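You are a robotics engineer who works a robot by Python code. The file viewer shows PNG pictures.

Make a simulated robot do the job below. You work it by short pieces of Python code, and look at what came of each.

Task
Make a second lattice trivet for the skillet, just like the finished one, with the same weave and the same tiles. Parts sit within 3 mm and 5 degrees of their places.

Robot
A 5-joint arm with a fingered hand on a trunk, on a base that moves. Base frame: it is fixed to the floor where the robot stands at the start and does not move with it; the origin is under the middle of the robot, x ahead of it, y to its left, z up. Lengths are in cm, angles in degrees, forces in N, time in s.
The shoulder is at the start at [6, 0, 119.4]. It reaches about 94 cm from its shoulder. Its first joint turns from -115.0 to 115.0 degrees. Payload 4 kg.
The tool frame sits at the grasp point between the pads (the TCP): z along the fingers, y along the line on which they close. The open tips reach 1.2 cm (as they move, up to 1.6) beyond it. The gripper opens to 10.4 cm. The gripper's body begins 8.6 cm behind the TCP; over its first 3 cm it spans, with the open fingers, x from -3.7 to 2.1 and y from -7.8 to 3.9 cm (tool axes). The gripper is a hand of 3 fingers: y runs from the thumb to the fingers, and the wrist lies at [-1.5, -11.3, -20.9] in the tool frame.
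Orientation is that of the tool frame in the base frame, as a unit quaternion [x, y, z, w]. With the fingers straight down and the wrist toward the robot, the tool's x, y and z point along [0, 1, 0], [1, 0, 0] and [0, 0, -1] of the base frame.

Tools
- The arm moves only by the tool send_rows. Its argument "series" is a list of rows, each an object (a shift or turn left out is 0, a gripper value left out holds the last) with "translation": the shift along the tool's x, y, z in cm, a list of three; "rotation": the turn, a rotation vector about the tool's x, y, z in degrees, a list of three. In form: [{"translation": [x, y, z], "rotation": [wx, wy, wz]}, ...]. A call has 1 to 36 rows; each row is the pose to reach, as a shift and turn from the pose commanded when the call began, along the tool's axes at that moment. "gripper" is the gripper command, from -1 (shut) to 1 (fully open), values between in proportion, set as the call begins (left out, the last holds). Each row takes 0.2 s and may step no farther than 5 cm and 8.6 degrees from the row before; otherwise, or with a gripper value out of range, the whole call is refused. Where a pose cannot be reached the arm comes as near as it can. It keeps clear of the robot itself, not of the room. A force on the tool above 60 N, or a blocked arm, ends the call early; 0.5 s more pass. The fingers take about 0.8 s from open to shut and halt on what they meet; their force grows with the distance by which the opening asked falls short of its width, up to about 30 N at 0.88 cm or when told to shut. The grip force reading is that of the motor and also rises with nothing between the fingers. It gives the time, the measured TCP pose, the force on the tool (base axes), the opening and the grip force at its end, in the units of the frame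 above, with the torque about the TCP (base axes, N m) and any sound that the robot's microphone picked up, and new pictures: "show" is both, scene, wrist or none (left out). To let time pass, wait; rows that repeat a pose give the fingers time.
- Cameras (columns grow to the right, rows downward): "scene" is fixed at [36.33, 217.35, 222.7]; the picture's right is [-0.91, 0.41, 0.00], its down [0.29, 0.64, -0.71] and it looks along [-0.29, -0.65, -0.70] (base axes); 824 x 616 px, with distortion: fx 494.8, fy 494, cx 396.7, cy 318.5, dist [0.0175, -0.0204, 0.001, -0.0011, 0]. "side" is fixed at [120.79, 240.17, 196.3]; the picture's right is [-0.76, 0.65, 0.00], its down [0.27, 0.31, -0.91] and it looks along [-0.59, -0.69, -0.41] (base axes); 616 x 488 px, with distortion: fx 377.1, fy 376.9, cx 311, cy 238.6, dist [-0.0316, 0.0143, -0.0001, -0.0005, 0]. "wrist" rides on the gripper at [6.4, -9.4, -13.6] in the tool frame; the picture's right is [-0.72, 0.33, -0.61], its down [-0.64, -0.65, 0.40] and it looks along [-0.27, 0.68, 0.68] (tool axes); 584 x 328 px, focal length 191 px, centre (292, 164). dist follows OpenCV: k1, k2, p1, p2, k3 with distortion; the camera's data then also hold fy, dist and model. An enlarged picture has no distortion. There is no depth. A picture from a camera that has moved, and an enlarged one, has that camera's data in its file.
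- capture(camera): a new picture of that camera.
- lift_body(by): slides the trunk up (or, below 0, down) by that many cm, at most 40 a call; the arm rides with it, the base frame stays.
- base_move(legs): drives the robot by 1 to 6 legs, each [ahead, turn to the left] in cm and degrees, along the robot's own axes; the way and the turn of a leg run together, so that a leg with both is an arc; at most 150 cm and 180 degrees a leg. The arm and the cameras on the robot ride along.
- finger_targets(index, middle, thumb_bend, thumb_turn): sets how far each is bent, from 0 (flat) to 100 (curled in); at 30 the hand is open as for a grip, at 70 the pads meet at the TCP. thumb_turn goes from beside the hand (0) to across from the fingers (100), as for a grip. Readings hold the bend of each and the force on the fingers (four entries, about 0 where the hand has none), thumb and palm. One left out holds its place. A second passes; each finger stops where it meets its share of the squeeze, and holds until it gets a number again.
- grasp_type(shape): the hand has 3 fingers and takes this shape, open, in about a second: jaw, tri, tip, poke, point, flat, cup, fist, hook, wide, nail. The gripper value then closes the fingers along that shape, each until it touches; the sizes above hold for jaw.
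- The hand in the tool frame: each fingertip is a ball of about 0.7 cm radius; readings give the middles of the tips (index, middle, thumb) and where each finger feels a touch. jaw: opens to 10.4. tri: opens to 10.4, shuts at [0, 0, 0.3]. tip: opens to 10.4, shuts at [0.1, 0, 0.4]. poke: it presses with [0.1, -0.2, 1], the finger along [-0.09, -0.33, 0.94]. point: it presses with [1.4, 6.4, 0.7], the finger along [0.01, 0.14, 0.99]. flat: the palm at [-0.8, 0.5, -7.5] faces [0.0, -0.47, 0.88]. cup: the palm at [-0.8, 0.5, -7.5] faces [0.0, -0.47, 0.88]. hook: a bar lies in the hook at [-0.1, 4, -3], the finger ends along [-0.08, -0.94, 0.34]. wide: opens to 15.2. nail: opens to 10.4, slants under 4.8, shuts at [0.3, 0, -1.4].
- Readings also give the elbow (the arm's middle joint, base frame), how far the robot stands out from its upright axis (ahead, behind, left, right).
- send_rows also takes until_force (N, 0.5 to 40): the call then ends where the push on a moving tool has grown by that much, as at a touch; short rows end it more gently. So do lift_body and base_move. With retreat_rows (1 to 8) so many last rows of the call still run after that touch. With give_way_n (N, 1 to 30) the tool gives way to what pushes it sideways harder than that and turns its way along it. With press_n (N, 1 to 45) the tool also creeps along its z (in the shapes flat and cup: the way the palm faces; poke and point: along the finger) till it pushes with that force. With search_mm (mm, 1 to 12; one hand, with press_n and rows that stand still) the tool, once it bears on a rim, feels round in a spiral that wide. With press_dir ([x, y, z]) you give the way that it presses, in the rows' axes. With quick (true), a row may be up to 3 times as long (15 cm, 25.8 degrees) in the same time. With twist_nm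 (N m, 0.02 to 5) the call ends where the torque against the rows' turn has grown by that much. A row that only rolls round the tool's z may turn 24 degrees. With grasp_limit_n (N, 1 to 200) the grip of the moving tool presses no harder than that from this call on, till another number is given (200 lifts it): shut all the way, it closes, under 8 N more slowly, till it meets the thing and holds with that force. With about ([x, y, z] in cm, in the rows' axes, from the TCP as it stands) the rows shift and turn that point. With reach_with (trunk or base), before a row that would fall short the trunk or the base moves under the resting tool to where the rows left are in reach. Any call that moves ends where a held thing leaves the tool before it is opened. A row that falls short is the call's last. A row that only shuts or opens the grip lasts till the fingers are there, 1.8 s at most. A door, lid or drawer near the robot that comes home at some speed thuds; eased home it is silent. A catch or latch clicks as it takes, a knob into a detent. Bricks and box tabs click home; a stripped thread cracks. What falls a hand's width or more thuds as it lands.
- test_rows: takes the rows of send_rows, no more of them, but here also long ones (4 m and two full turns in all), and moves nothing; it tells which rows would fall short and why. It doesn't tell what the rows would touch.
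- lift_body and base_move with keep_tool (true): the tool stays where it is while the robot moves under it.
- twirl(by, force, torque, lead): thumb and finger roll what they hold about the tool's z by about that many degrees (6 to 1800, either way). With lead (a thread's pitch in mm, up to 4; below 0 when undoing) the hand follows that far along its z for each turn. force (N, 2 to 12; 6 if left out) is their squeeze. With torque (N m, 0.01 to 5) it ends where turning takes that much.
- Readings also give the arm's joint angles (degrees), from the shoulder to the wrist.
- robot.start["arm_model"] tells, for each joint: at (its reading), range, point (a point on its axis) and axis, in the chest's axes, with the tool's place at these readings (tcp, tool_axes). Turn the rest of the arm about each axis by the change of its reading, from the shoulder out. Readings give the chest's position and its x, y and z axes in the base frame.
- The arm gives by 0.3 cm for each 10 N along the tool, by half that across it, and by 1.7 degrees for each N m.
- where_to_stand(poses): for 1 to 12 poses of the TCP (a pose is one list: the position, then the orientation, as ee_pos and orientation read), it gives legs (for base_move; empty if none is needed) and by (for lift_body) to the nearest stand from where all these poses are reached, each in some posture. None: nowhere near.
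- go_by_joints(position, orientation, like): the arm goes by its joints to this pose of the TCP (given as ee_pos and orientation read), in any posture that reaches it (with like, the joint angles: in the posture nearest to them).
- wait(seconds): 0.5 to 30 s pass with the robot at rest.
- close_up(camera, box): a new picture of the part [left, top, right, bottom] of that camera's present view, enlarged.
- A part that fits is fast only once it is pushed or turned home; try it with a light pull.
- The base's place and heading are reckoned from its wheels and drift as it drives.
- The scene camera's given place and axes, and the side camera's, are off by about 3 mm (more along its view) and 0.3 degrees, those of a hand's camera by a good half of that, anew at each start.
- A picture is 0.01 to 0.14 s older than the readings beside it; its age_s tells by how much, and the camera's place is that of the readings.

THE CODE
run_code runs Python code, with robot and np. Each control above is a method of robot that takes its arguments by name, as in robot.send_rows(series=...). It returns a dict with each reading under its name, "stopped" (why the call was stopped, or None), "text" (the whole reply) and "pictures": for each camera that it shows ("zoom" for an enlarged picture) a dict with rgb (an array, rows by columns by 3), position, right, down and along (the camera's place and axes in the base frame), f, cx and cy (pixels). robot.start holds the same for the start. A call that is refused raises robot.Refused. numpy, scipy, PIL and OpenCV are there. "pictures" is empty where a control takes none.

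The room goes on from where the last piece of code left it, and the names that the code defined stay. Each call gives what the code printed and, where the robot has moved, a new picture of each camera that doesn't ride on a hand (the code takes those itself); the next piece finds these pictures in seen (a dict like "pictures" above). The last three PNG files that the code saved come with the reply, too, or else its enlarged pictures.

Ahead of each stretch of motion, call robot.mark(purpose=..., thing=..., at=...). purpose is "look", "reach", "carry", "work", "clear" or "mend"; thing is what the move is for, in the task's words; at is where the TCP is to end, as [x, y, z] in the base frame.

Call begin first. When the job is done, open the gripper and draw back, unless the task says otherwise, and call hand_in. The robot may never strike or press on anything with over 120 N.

Request:
begin()

```text
The code runs in /workdir/runs/start0.
t: 0.0
ee_pos: [38.87, -20.07, 120.32]
orientation: [0.884, 0.468, 0.002, -0.001]
ft_force: [0.4, -0.2, 0.6]
ft_torque: [0.03, -0.04, -0.03]
grip_width: 10.37
grasp_force: 0.1
shape: jaw
bend: [30.0, 30.0, 30.0, 97.0]
finger forces: [0.0, 0.0, 0.0, 0.0, 0.0, 0.1]
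fingertips: [[0.63, 5.8, 0.25], [-1.1, 5.9, 0.41], [-0.05, -5.88, 0.21]]
joint angles: [33.7, -17.4, 0.0, 132.5, 0.0, 27.8, 0.5]
elbow: [0.47, 3.78, 153.15]
trunk travel left (down, up): [-70.7, 28.3]
robot x, y, heading: [-0.06, 0.0, 0.1]
stands out: [45.1, 28.6, 32.6, 32.6]
chest position: [-0.1, 0.06, 119.35]
chest axes: [[1.0, 0.0, 0.0], [0.0, 1.0, -0.0001], [0.0, 0.0001, 1.0]]
at 0 s; pictures: scene, side
```

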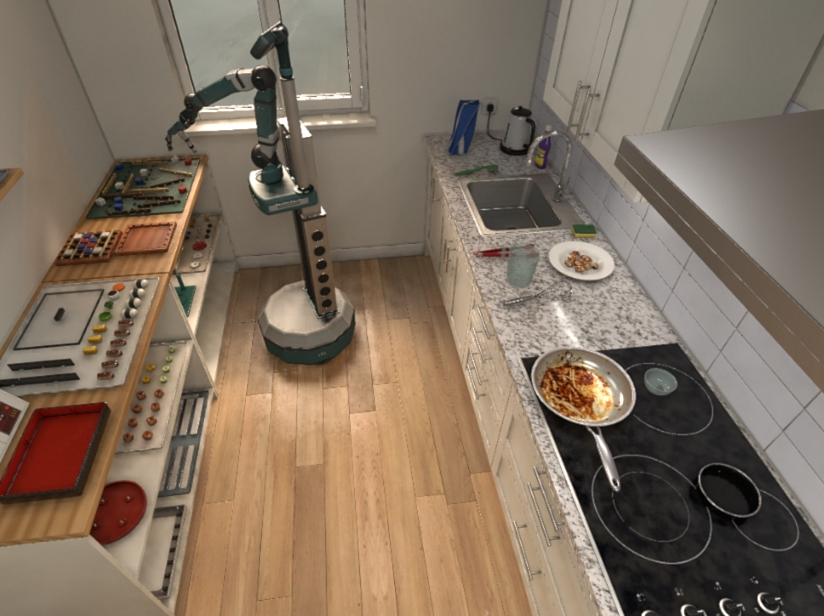

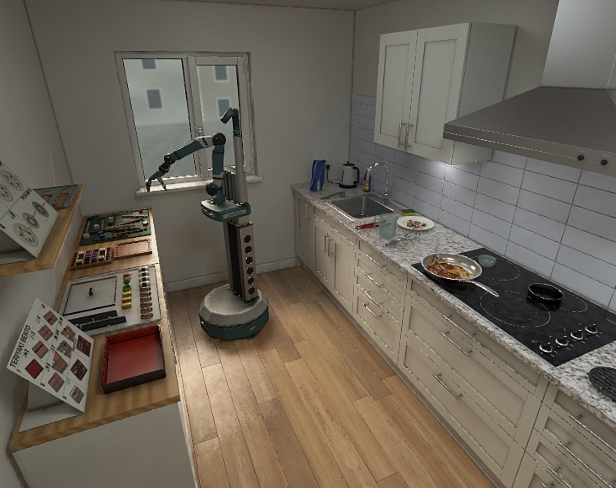

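```python
from PIL import Image
import json
print(robot.start.keys())
print(robot.start['arm_model'])
def save(p,name):
    Image.fromarray(p['rgb']).save(name)
r=robot.close_up(camera='scene',box=[45,140,215,275]); z1=r['pictures']['zoom']; save(z1,'z1.png')
print({k:v for k,v in z1.items() if k!='rgb'}, z1['rgb'].shape)
r=robot.close_up(camera='side',box=[60,195,170,280]); z2=r['pictures']['zoom']; save(z2,'z2.png')
r=robot.capture(camera='wrist'); w=r['pictures']['wrist']; save(w,'w.png')
print({k:v for k,v in w.items() if k!='rgb'})
```

```text
dict_keys(['stopped', 'text', 't', 'ee_pos', 'orientation', 'ft_force', 'ft_torque', 'grip_width', 'grasp_force', 'shape', 'bend', 'finger forces', 'fingertips', 'joint angles', 'elbow', 'trunk travel left (down, up)', 'robot x, y, heading', 'stands out', 'chest position', 'chest axes', 'pictures', 'arm_model'])
{'at': [33.73, -17.36, 0.0, 132.55, 0.0, 27.82, 0.53], 'range': [[-112.0, 112.0], [-18.0, 155.0], [0.0, 0.0], [2.0, 147.0], [0.0, 0.0], [-115.0, 115.0], [-172.0, 172.0]], 'point': [[6.0, -0.01, -9.99], [6.0, -0.01, 0.01], [3.47, 1.68, 9.72], [0.54, 3.63, 33.51], [10.41, -2.95, 32.07], [28.56, -15.07, 21.8], [32.06, -17.41, 16.21]], 'axis': [[0.0, 0.0001, -1.0], [0.5553, 0.8317, 0.0], [0.0, 0.0, 0.0], [0.5553, 0.8317, 0.0], [0.0, 0.0, 0.0], [0.5553, 0.8317, 0.0], [0.5005, -0.3341, -0.7987]], 'slides': [False, False, False, False, False, False, False], 'tcp': [38.86, -20.09, 0.89], 'tool_axes': [[0.5614, 0.8275, 0.0056], [0.8275, -0.5614, -0.0001], [0.003, 0.0047, -1.0]]}
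{'position': array([ 36.33, 217.35, 222.7 ]), 'right': array([-0.9131,  0.4077,  0.    ]), 'down': array([ 0.2852,  0.6387, -0.7147]), 'along': array([-0.2913, -0.6526, -0.6995]), 'f': 2249.3, 'cx': 1619.0, 'cy': 811.0, 'age_s': 0.041} (613, 824, 3)
{'position': array([ 34.66,  -9.65, 133.96]), 'right': array([-0.1364, -0.7811,  0.6093]), 'down': array([-0.8981, -0.162 , -0.4087]), 'along': array([ 0.4179, -0.603 , -0.6795]), 'f': 190.8, 'cx': 292.0, 'cy': 164.0, 'age_s': 0.043}
at 0 s; pictures: z1.png, z2.png, w.png
```

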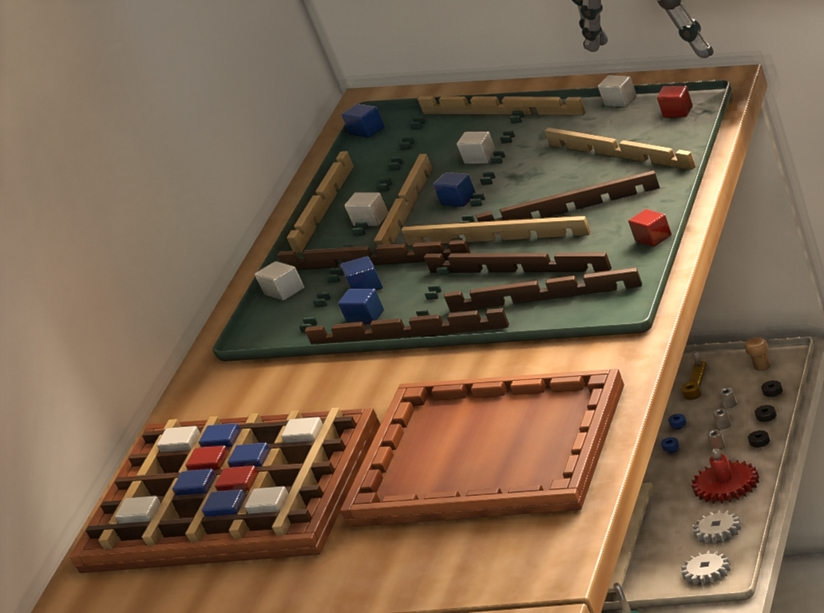

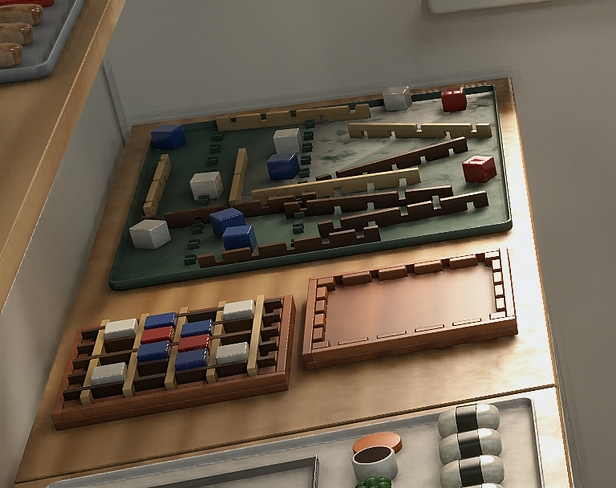

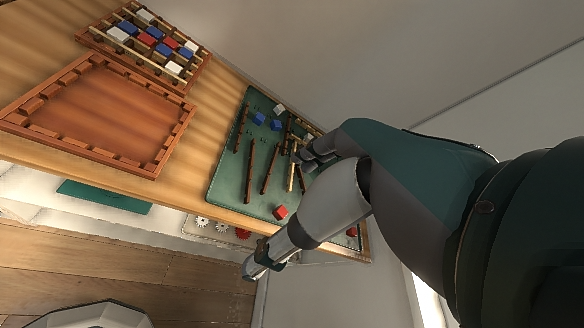

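```python
r=robot.close_up(camera='scene',box=[52,215,132,275]); z1=r['pictures']['zoom']; save(z1,'z1.png')
r=robot.close_up(camera='side',box=[66,235,126,280]); z2=r['pictures']['zoom']; save(z2,'z2.png')
r=robot.close_up(camera='wrist',box=[65,0,225,100]); z3=r['pictures']['zoom']; save(z3,'z3.png')
for z in (z1,z2,z3): print({k:v for k,v in z.items() if k!='rgb'}, z['rgb'].shape)
```

```text
{'position': array([ 36.33, 217.35, 222.7 ]), 'right': array([-0.9131,  0.4077,  0.    ]), 'down': array([ 0.2852,  0.6387, -0.7147]), 'along': array([-0.2913, -0.6526, -0.6995]), 'f': 5062.6, 'cx': 3513.6, 'cy': 1058.7, 'age_s': 0.041} (613, 824, 3)
{'position': array([120.79, 240.17, 196.3 ]), 'right': array([-0.761 ,  0.6488,  0.    ]), 'down': array([ 0.2667,  0.3129, -0.9116]), 'along': array([-0.5914, -0.6937, -0.4112]), 'f': 3779.0, 'cx': 2480.8, 'cy': 52.1, 'age_s': 0.026} (488, 616, 3)
{'position': array([ 34.66,  -9.65, 133.96]), 'right': array([-0.1364, -0.7811,  0.6093]), 'down': array([-0.8981, -0.162 , -0.4087]), 'along': array([ 0.4179, -0.603 , -0.6795]), 'f': 625.9, 'cx': 774.2, 'cy': 537.9, 'age_s': 0.043} (328, 584, 3)
at 0 s; pictures: z1.png, z2.png, z3.png
```

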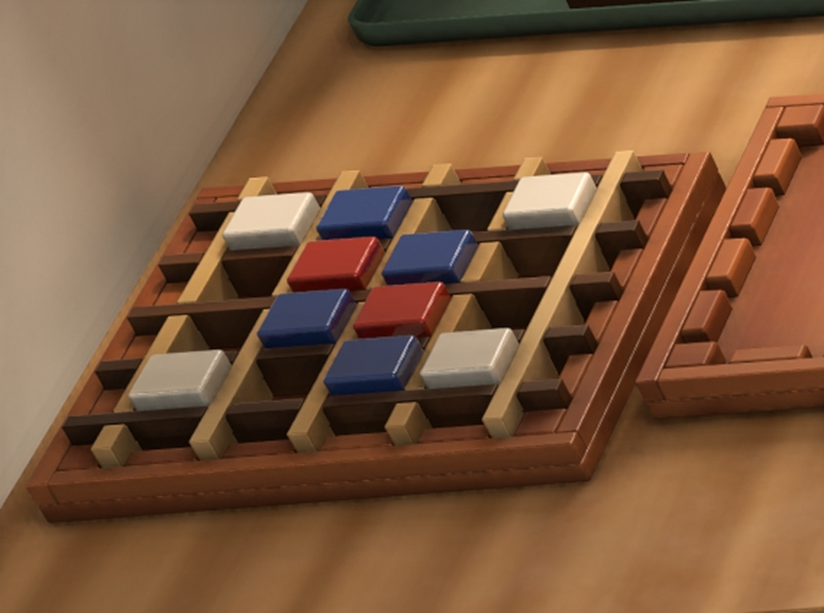

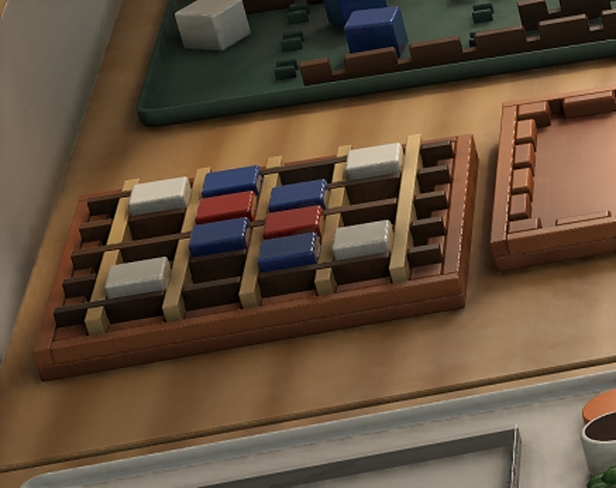

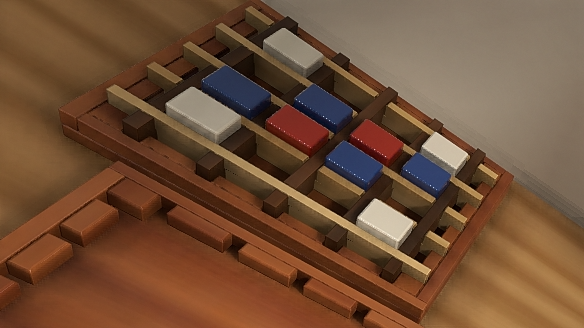

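```python
def zoom(cam,box):
    return robot.close_up(camera=cam,box=box)['pictures']['zoom']
def up(p,name,k=2,crop=None,gamma=1.0):
    im=Image.fromarray((255*(p['rgb']/255.)**gamma).astype(np.uint8))
    if crop: im=im.crop(crop)
    im=im.resize((int(im.width*k),int(im.height*k)),Image.LANCZOS); im.save(name)
sT=zoom('scene',[82,145,212,235]); up(sT,'z1.png',2,gamma=0.75)
dT=zoom('side',[76,200,160,255]); up(dT,'z2.png',2.5,gamma=0.75)
wT=zoom('wrist',[200,80,380,250]); up(wT,'z3.png',3,gamma=0.75)
for z in (sT,dT,wT): print({k:v for k,v in z.items() if k!='rgb'}, z['rgb'].shape)
```

```text
{'position': array([ 36.33, 217.35, 222.7 ]), 'right': array([-0.9131,  0.4077,  0.    ]), 'down': array([ 0.2852,  0.6387, -0.7147]), 'along': array([-0.2913, -0.6526, -0.6995]), 'f': 3157.6, 'cx': 1997.9, 'cy': 1125.9, 'age_s': 0.041} (613, 824, 3)
{'position': array([120.79, 240.17, 196.3 ]), 'right': array([-0.761 ,  0.6488,  0.    ]), 'down': array([ 0.2667,  0.3129, -0.9116]), 'along': array([-0.5914, -0.6937, -0.4112]), 'f': 2713.1, 'cx': 1707.0, 'cy': 324.5, 'age_s': 0.026} (488, 616, 3)
{'position': array([ 34.66,  -9.65, 133.96]), 'right': array([-0.1364, -0.7811,  0.6093]), 'down': array([-0.8981, -0.162 , -0.4087]), 'along': array([ 0.4179, -0.603 , -0.6795]), 'f': 368.2, 'cx': 295.9, 'cy': 162.1, 'age_s': 0.043} (328, 584, 3)
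at 0 s; pictures: z1.png, z2.png, z3.png
```

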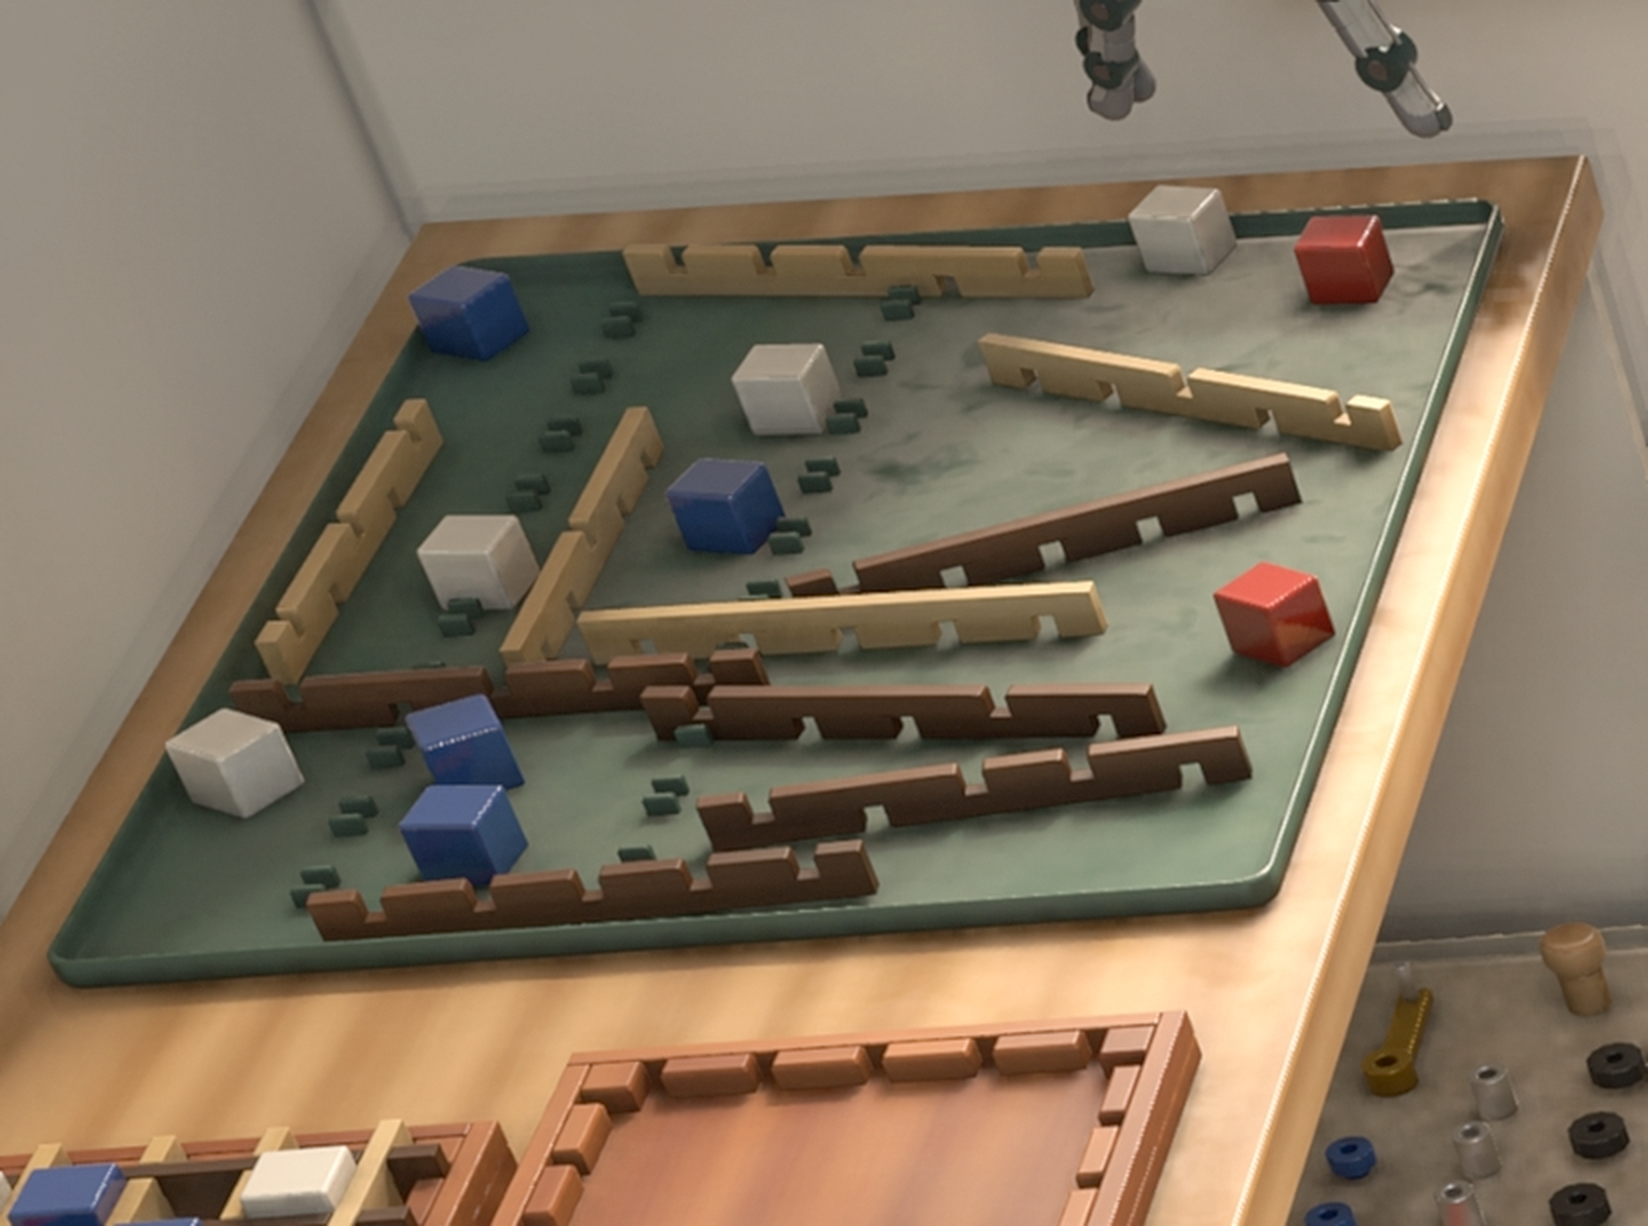

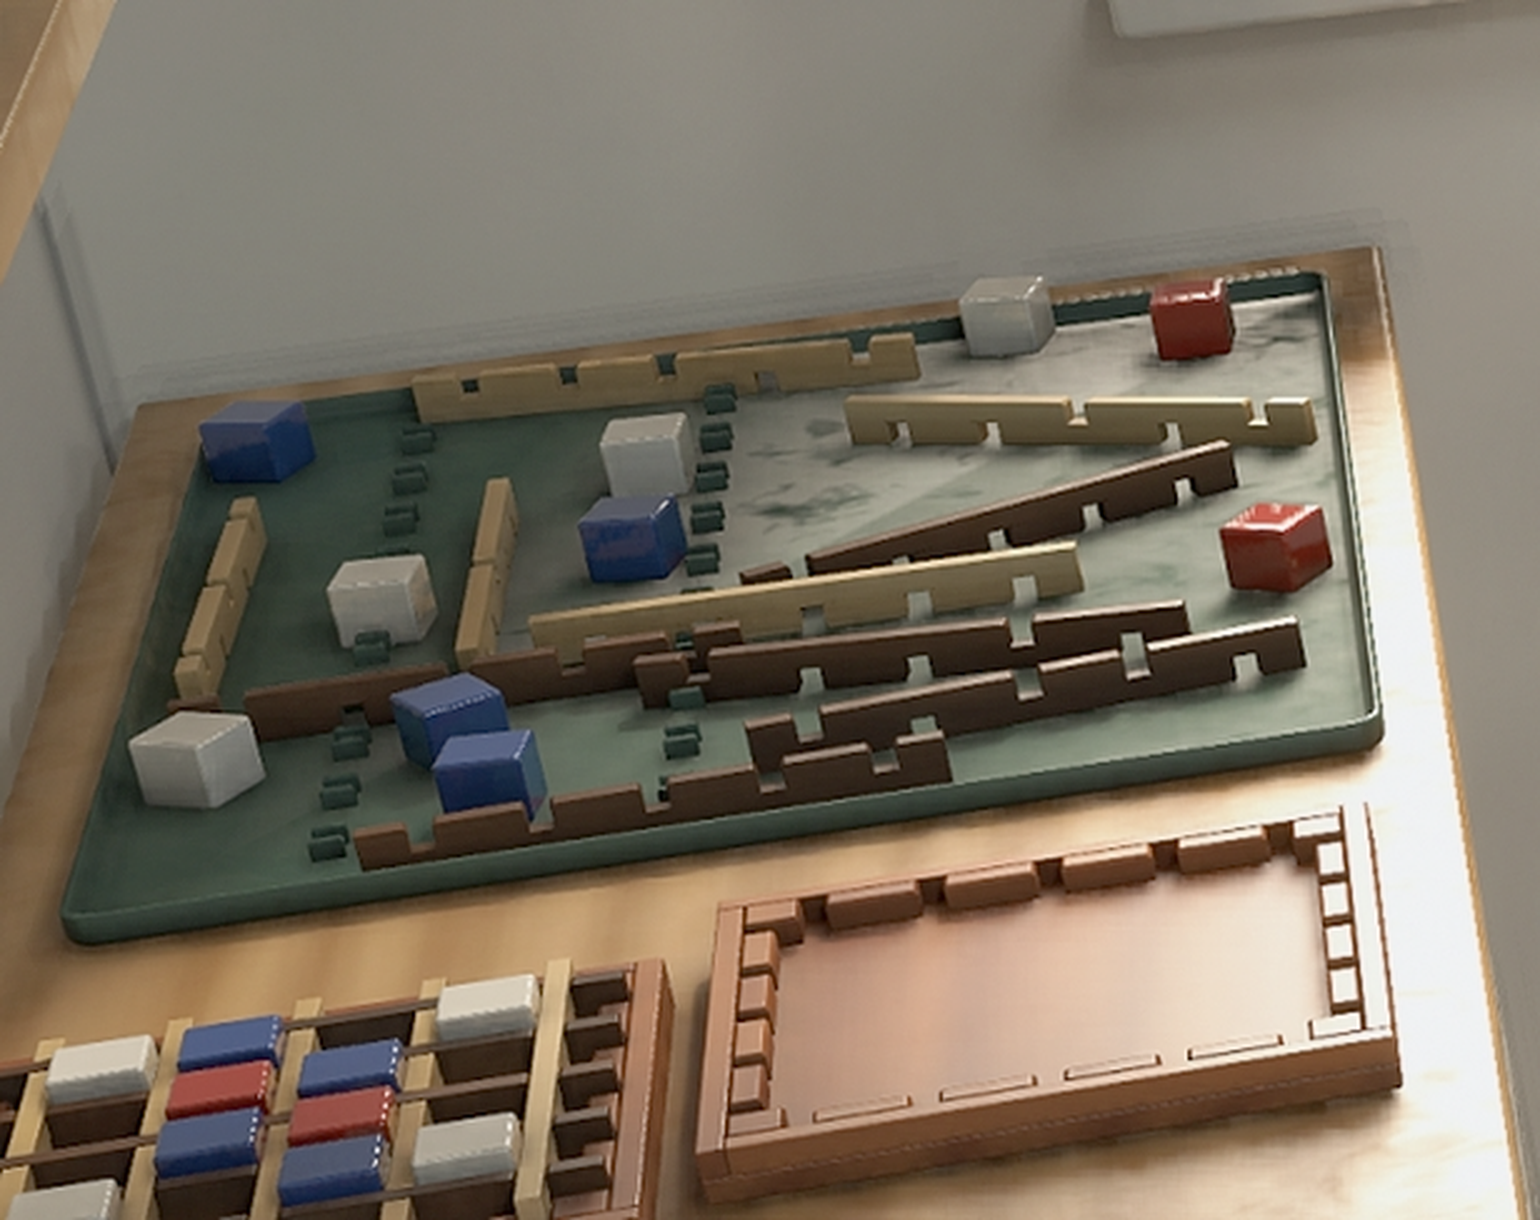

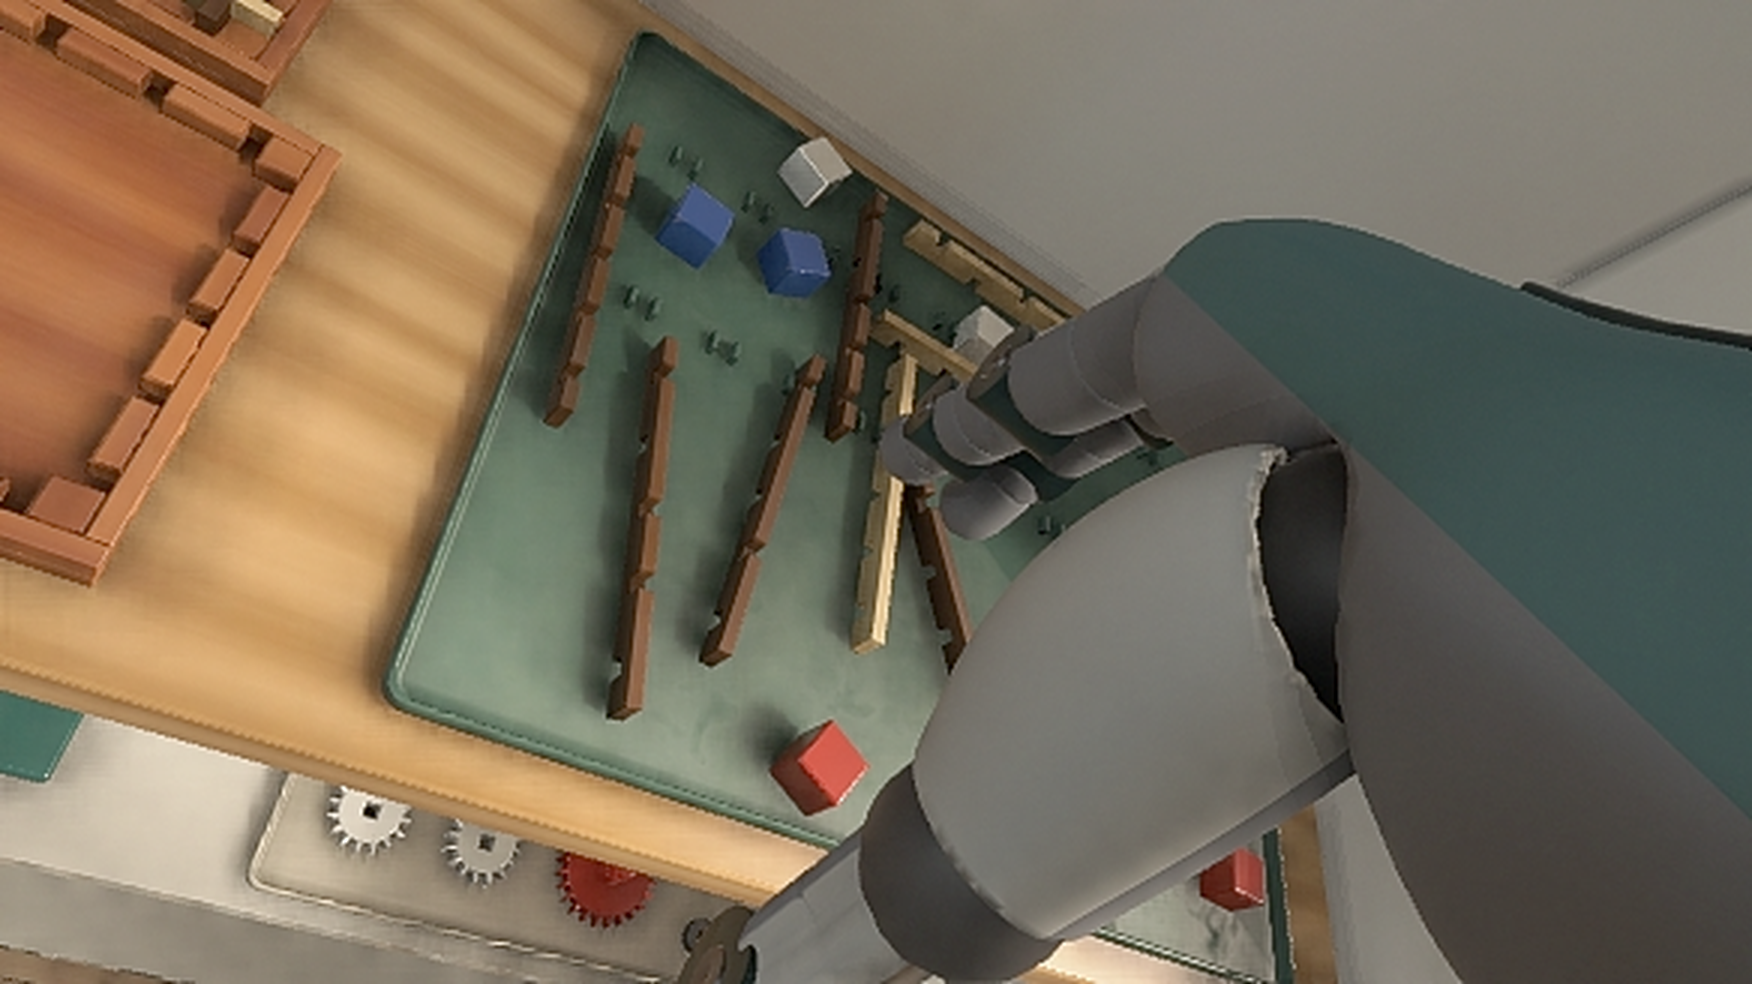

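```python
sF=zoom('scene',[50,205,180,280]); 
sF1=zoom('scene',[52,222,126,272]); up(sF1,'z1.png',2,gamma=0.65)
dF1=zoom('side',[66,240,118,276]); up(dF1,'z2.png',2.5,gamma=0.65)
wF1=zoom('wrist',[70,0,218,100]); up(wF1,'z3.png',3,gamma=0.65)
```

```text
at 0 s; pictures: z1.png, z2.png, z3.png
```

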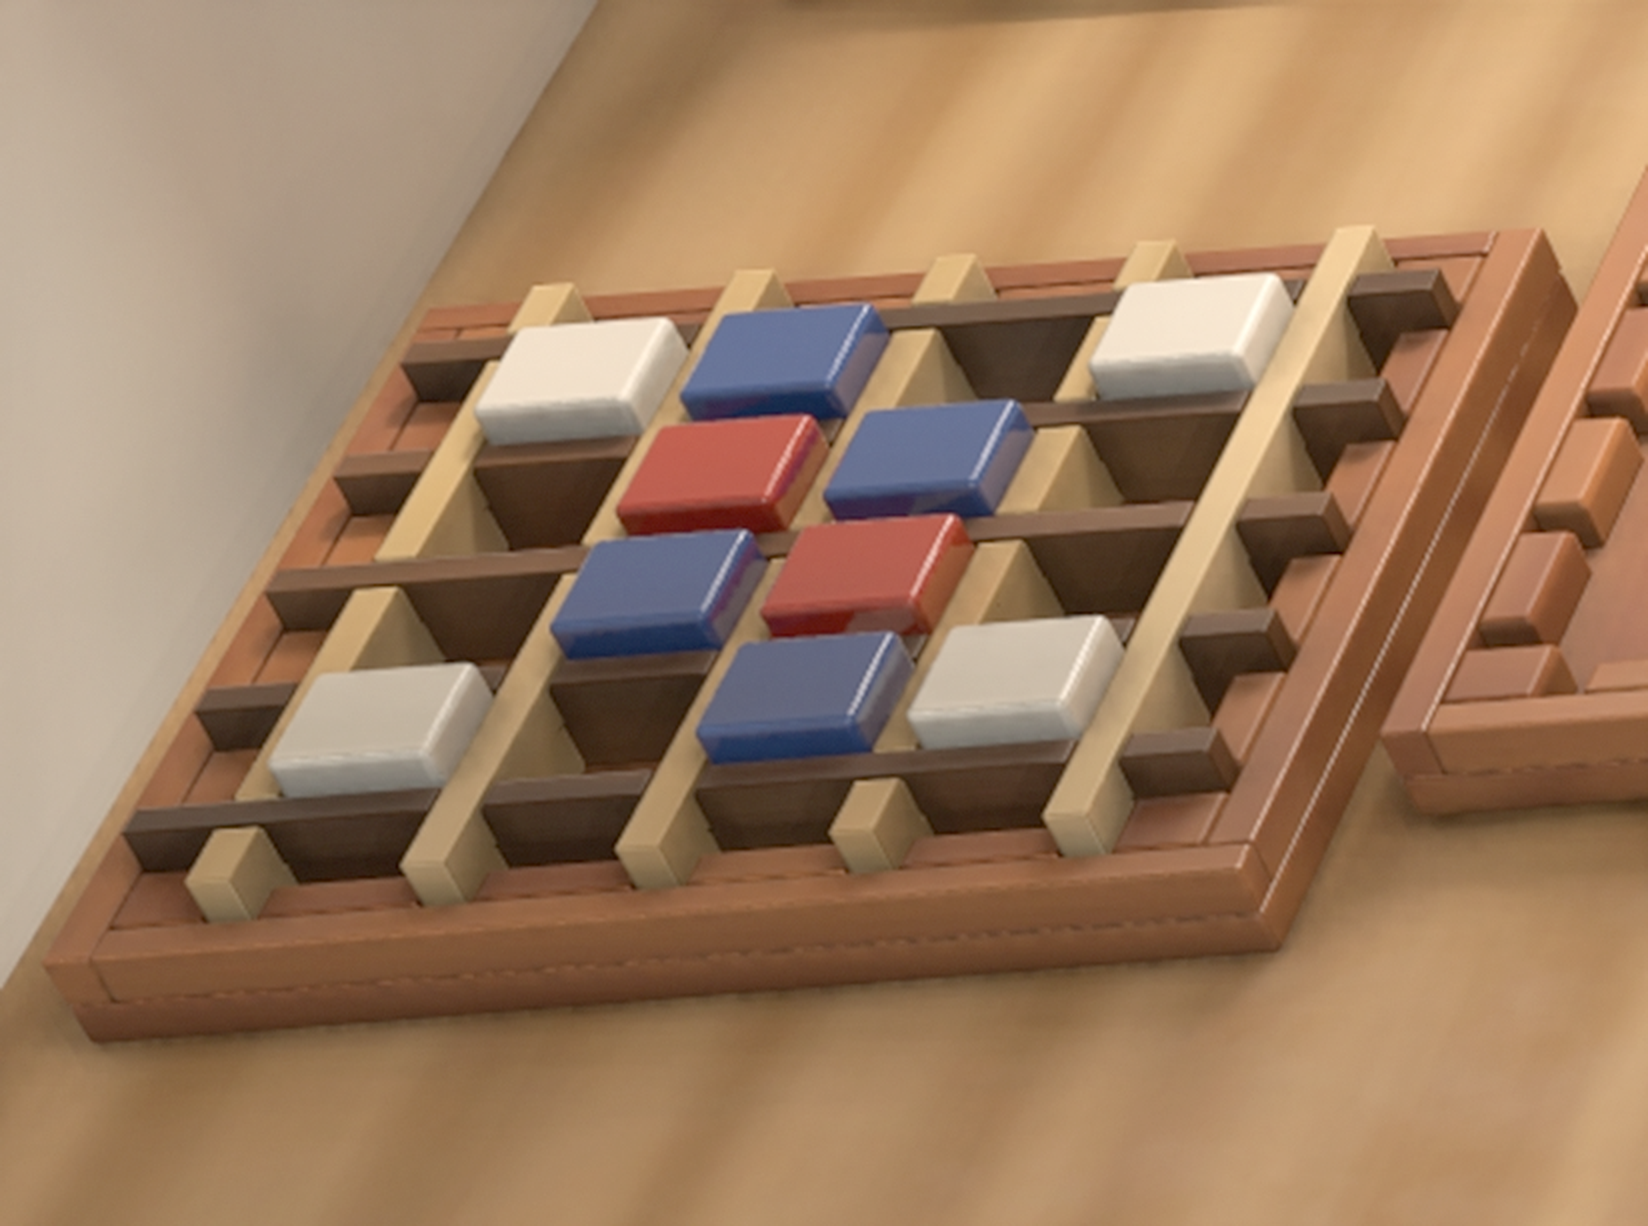

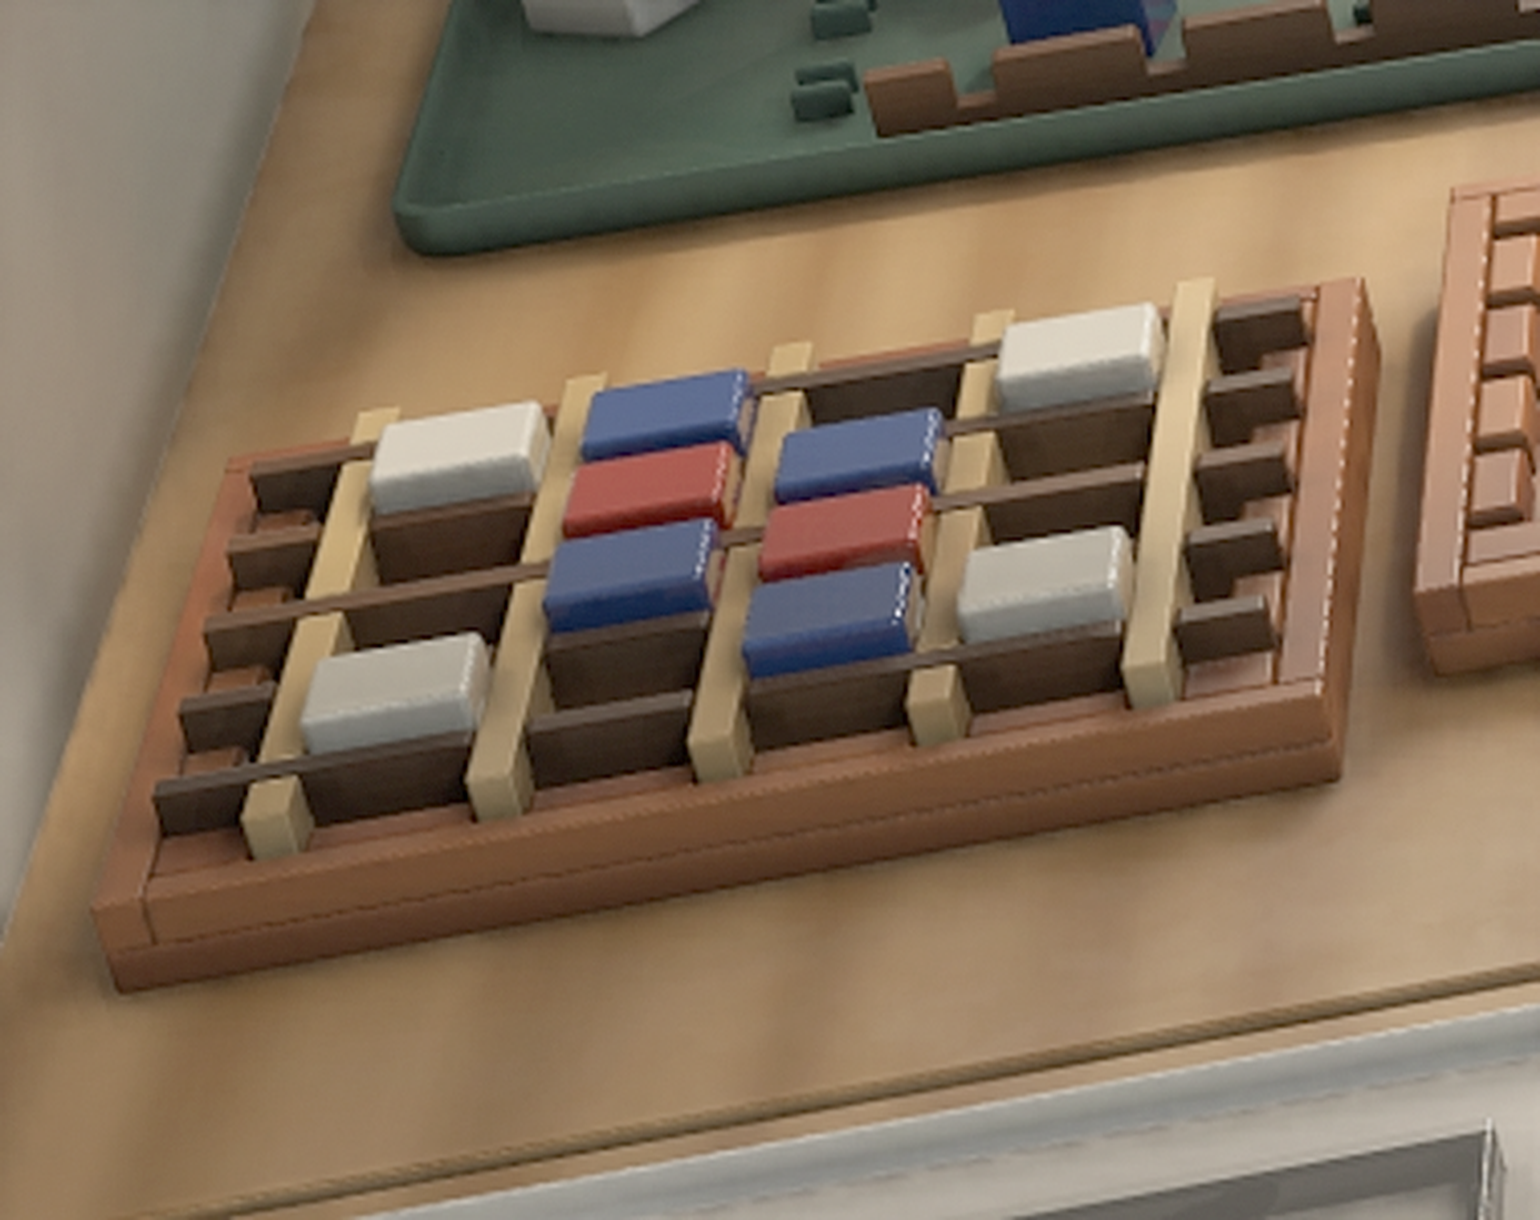

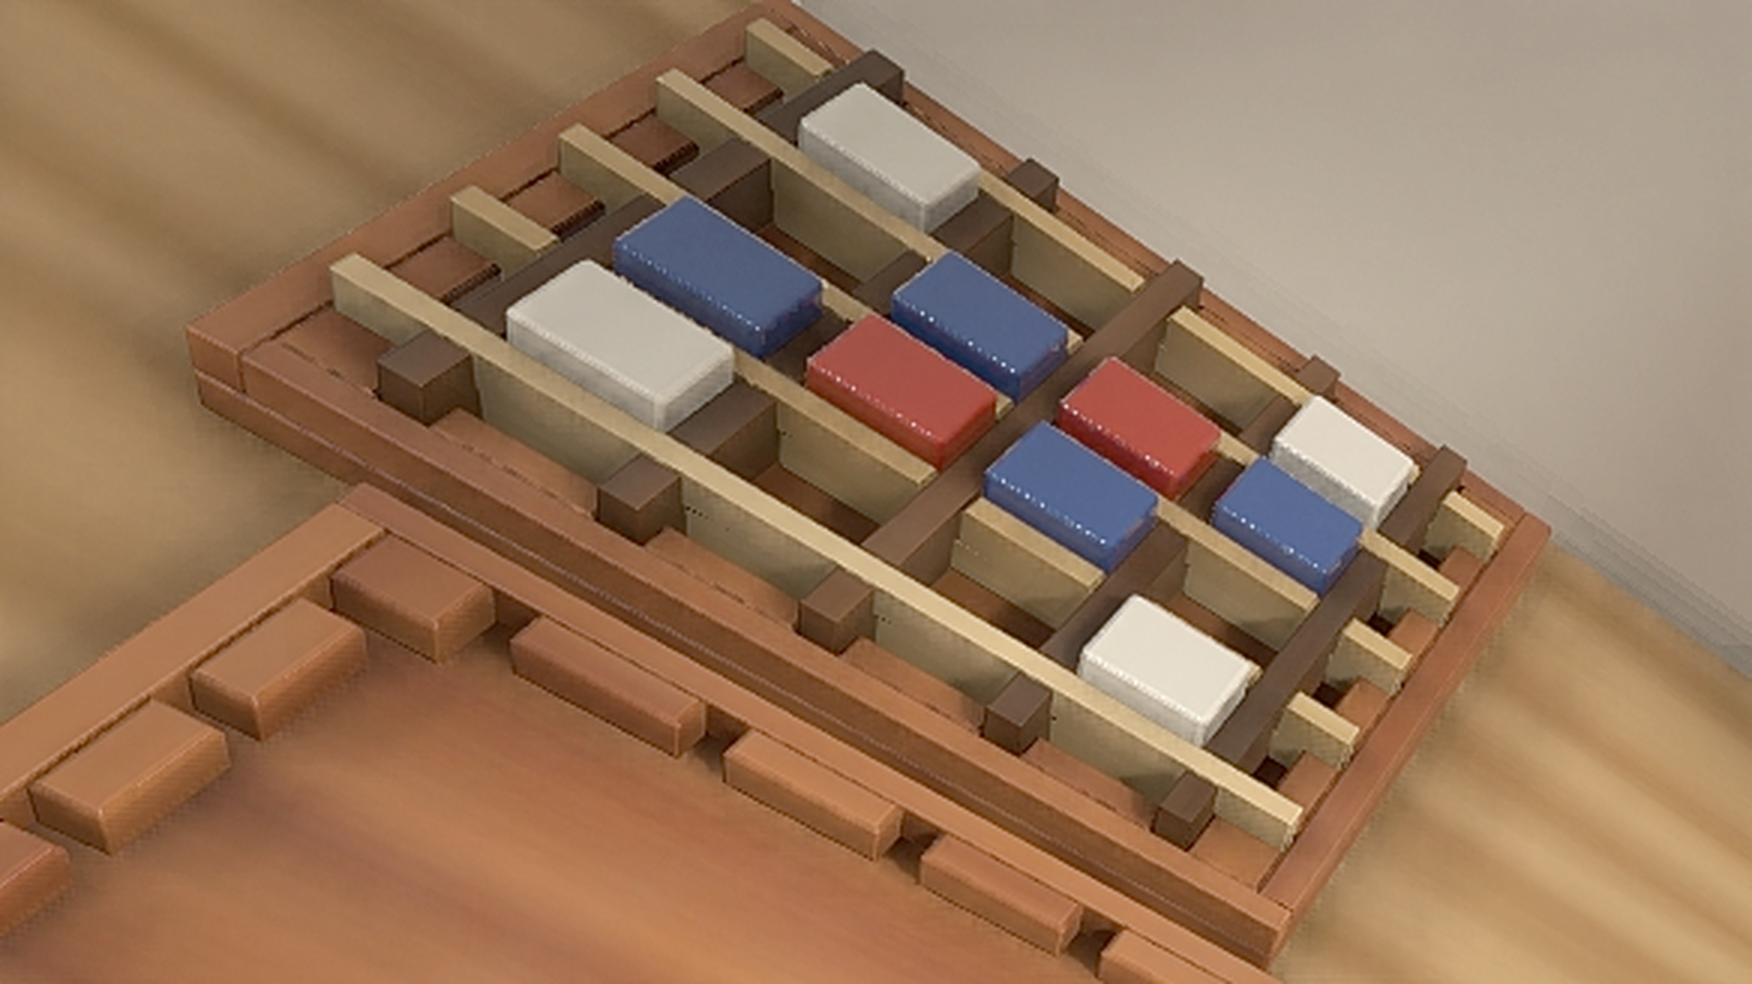

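```python
import time
sE=zoom('scene',[108,214,184,264]); up(sE,'z1.png',2,gamma=0.8)
dE=zoom('side',[108,232,160,266]); up(dE,'z2.png',2.5,gamma=0.9)
wE=zoom('wrist',[0,45,205,185]); up(wE,'z3.png',3,gamma=0.8)
```

```text
at 0 s; pictures: z1.png, z2.png, z3.png
```

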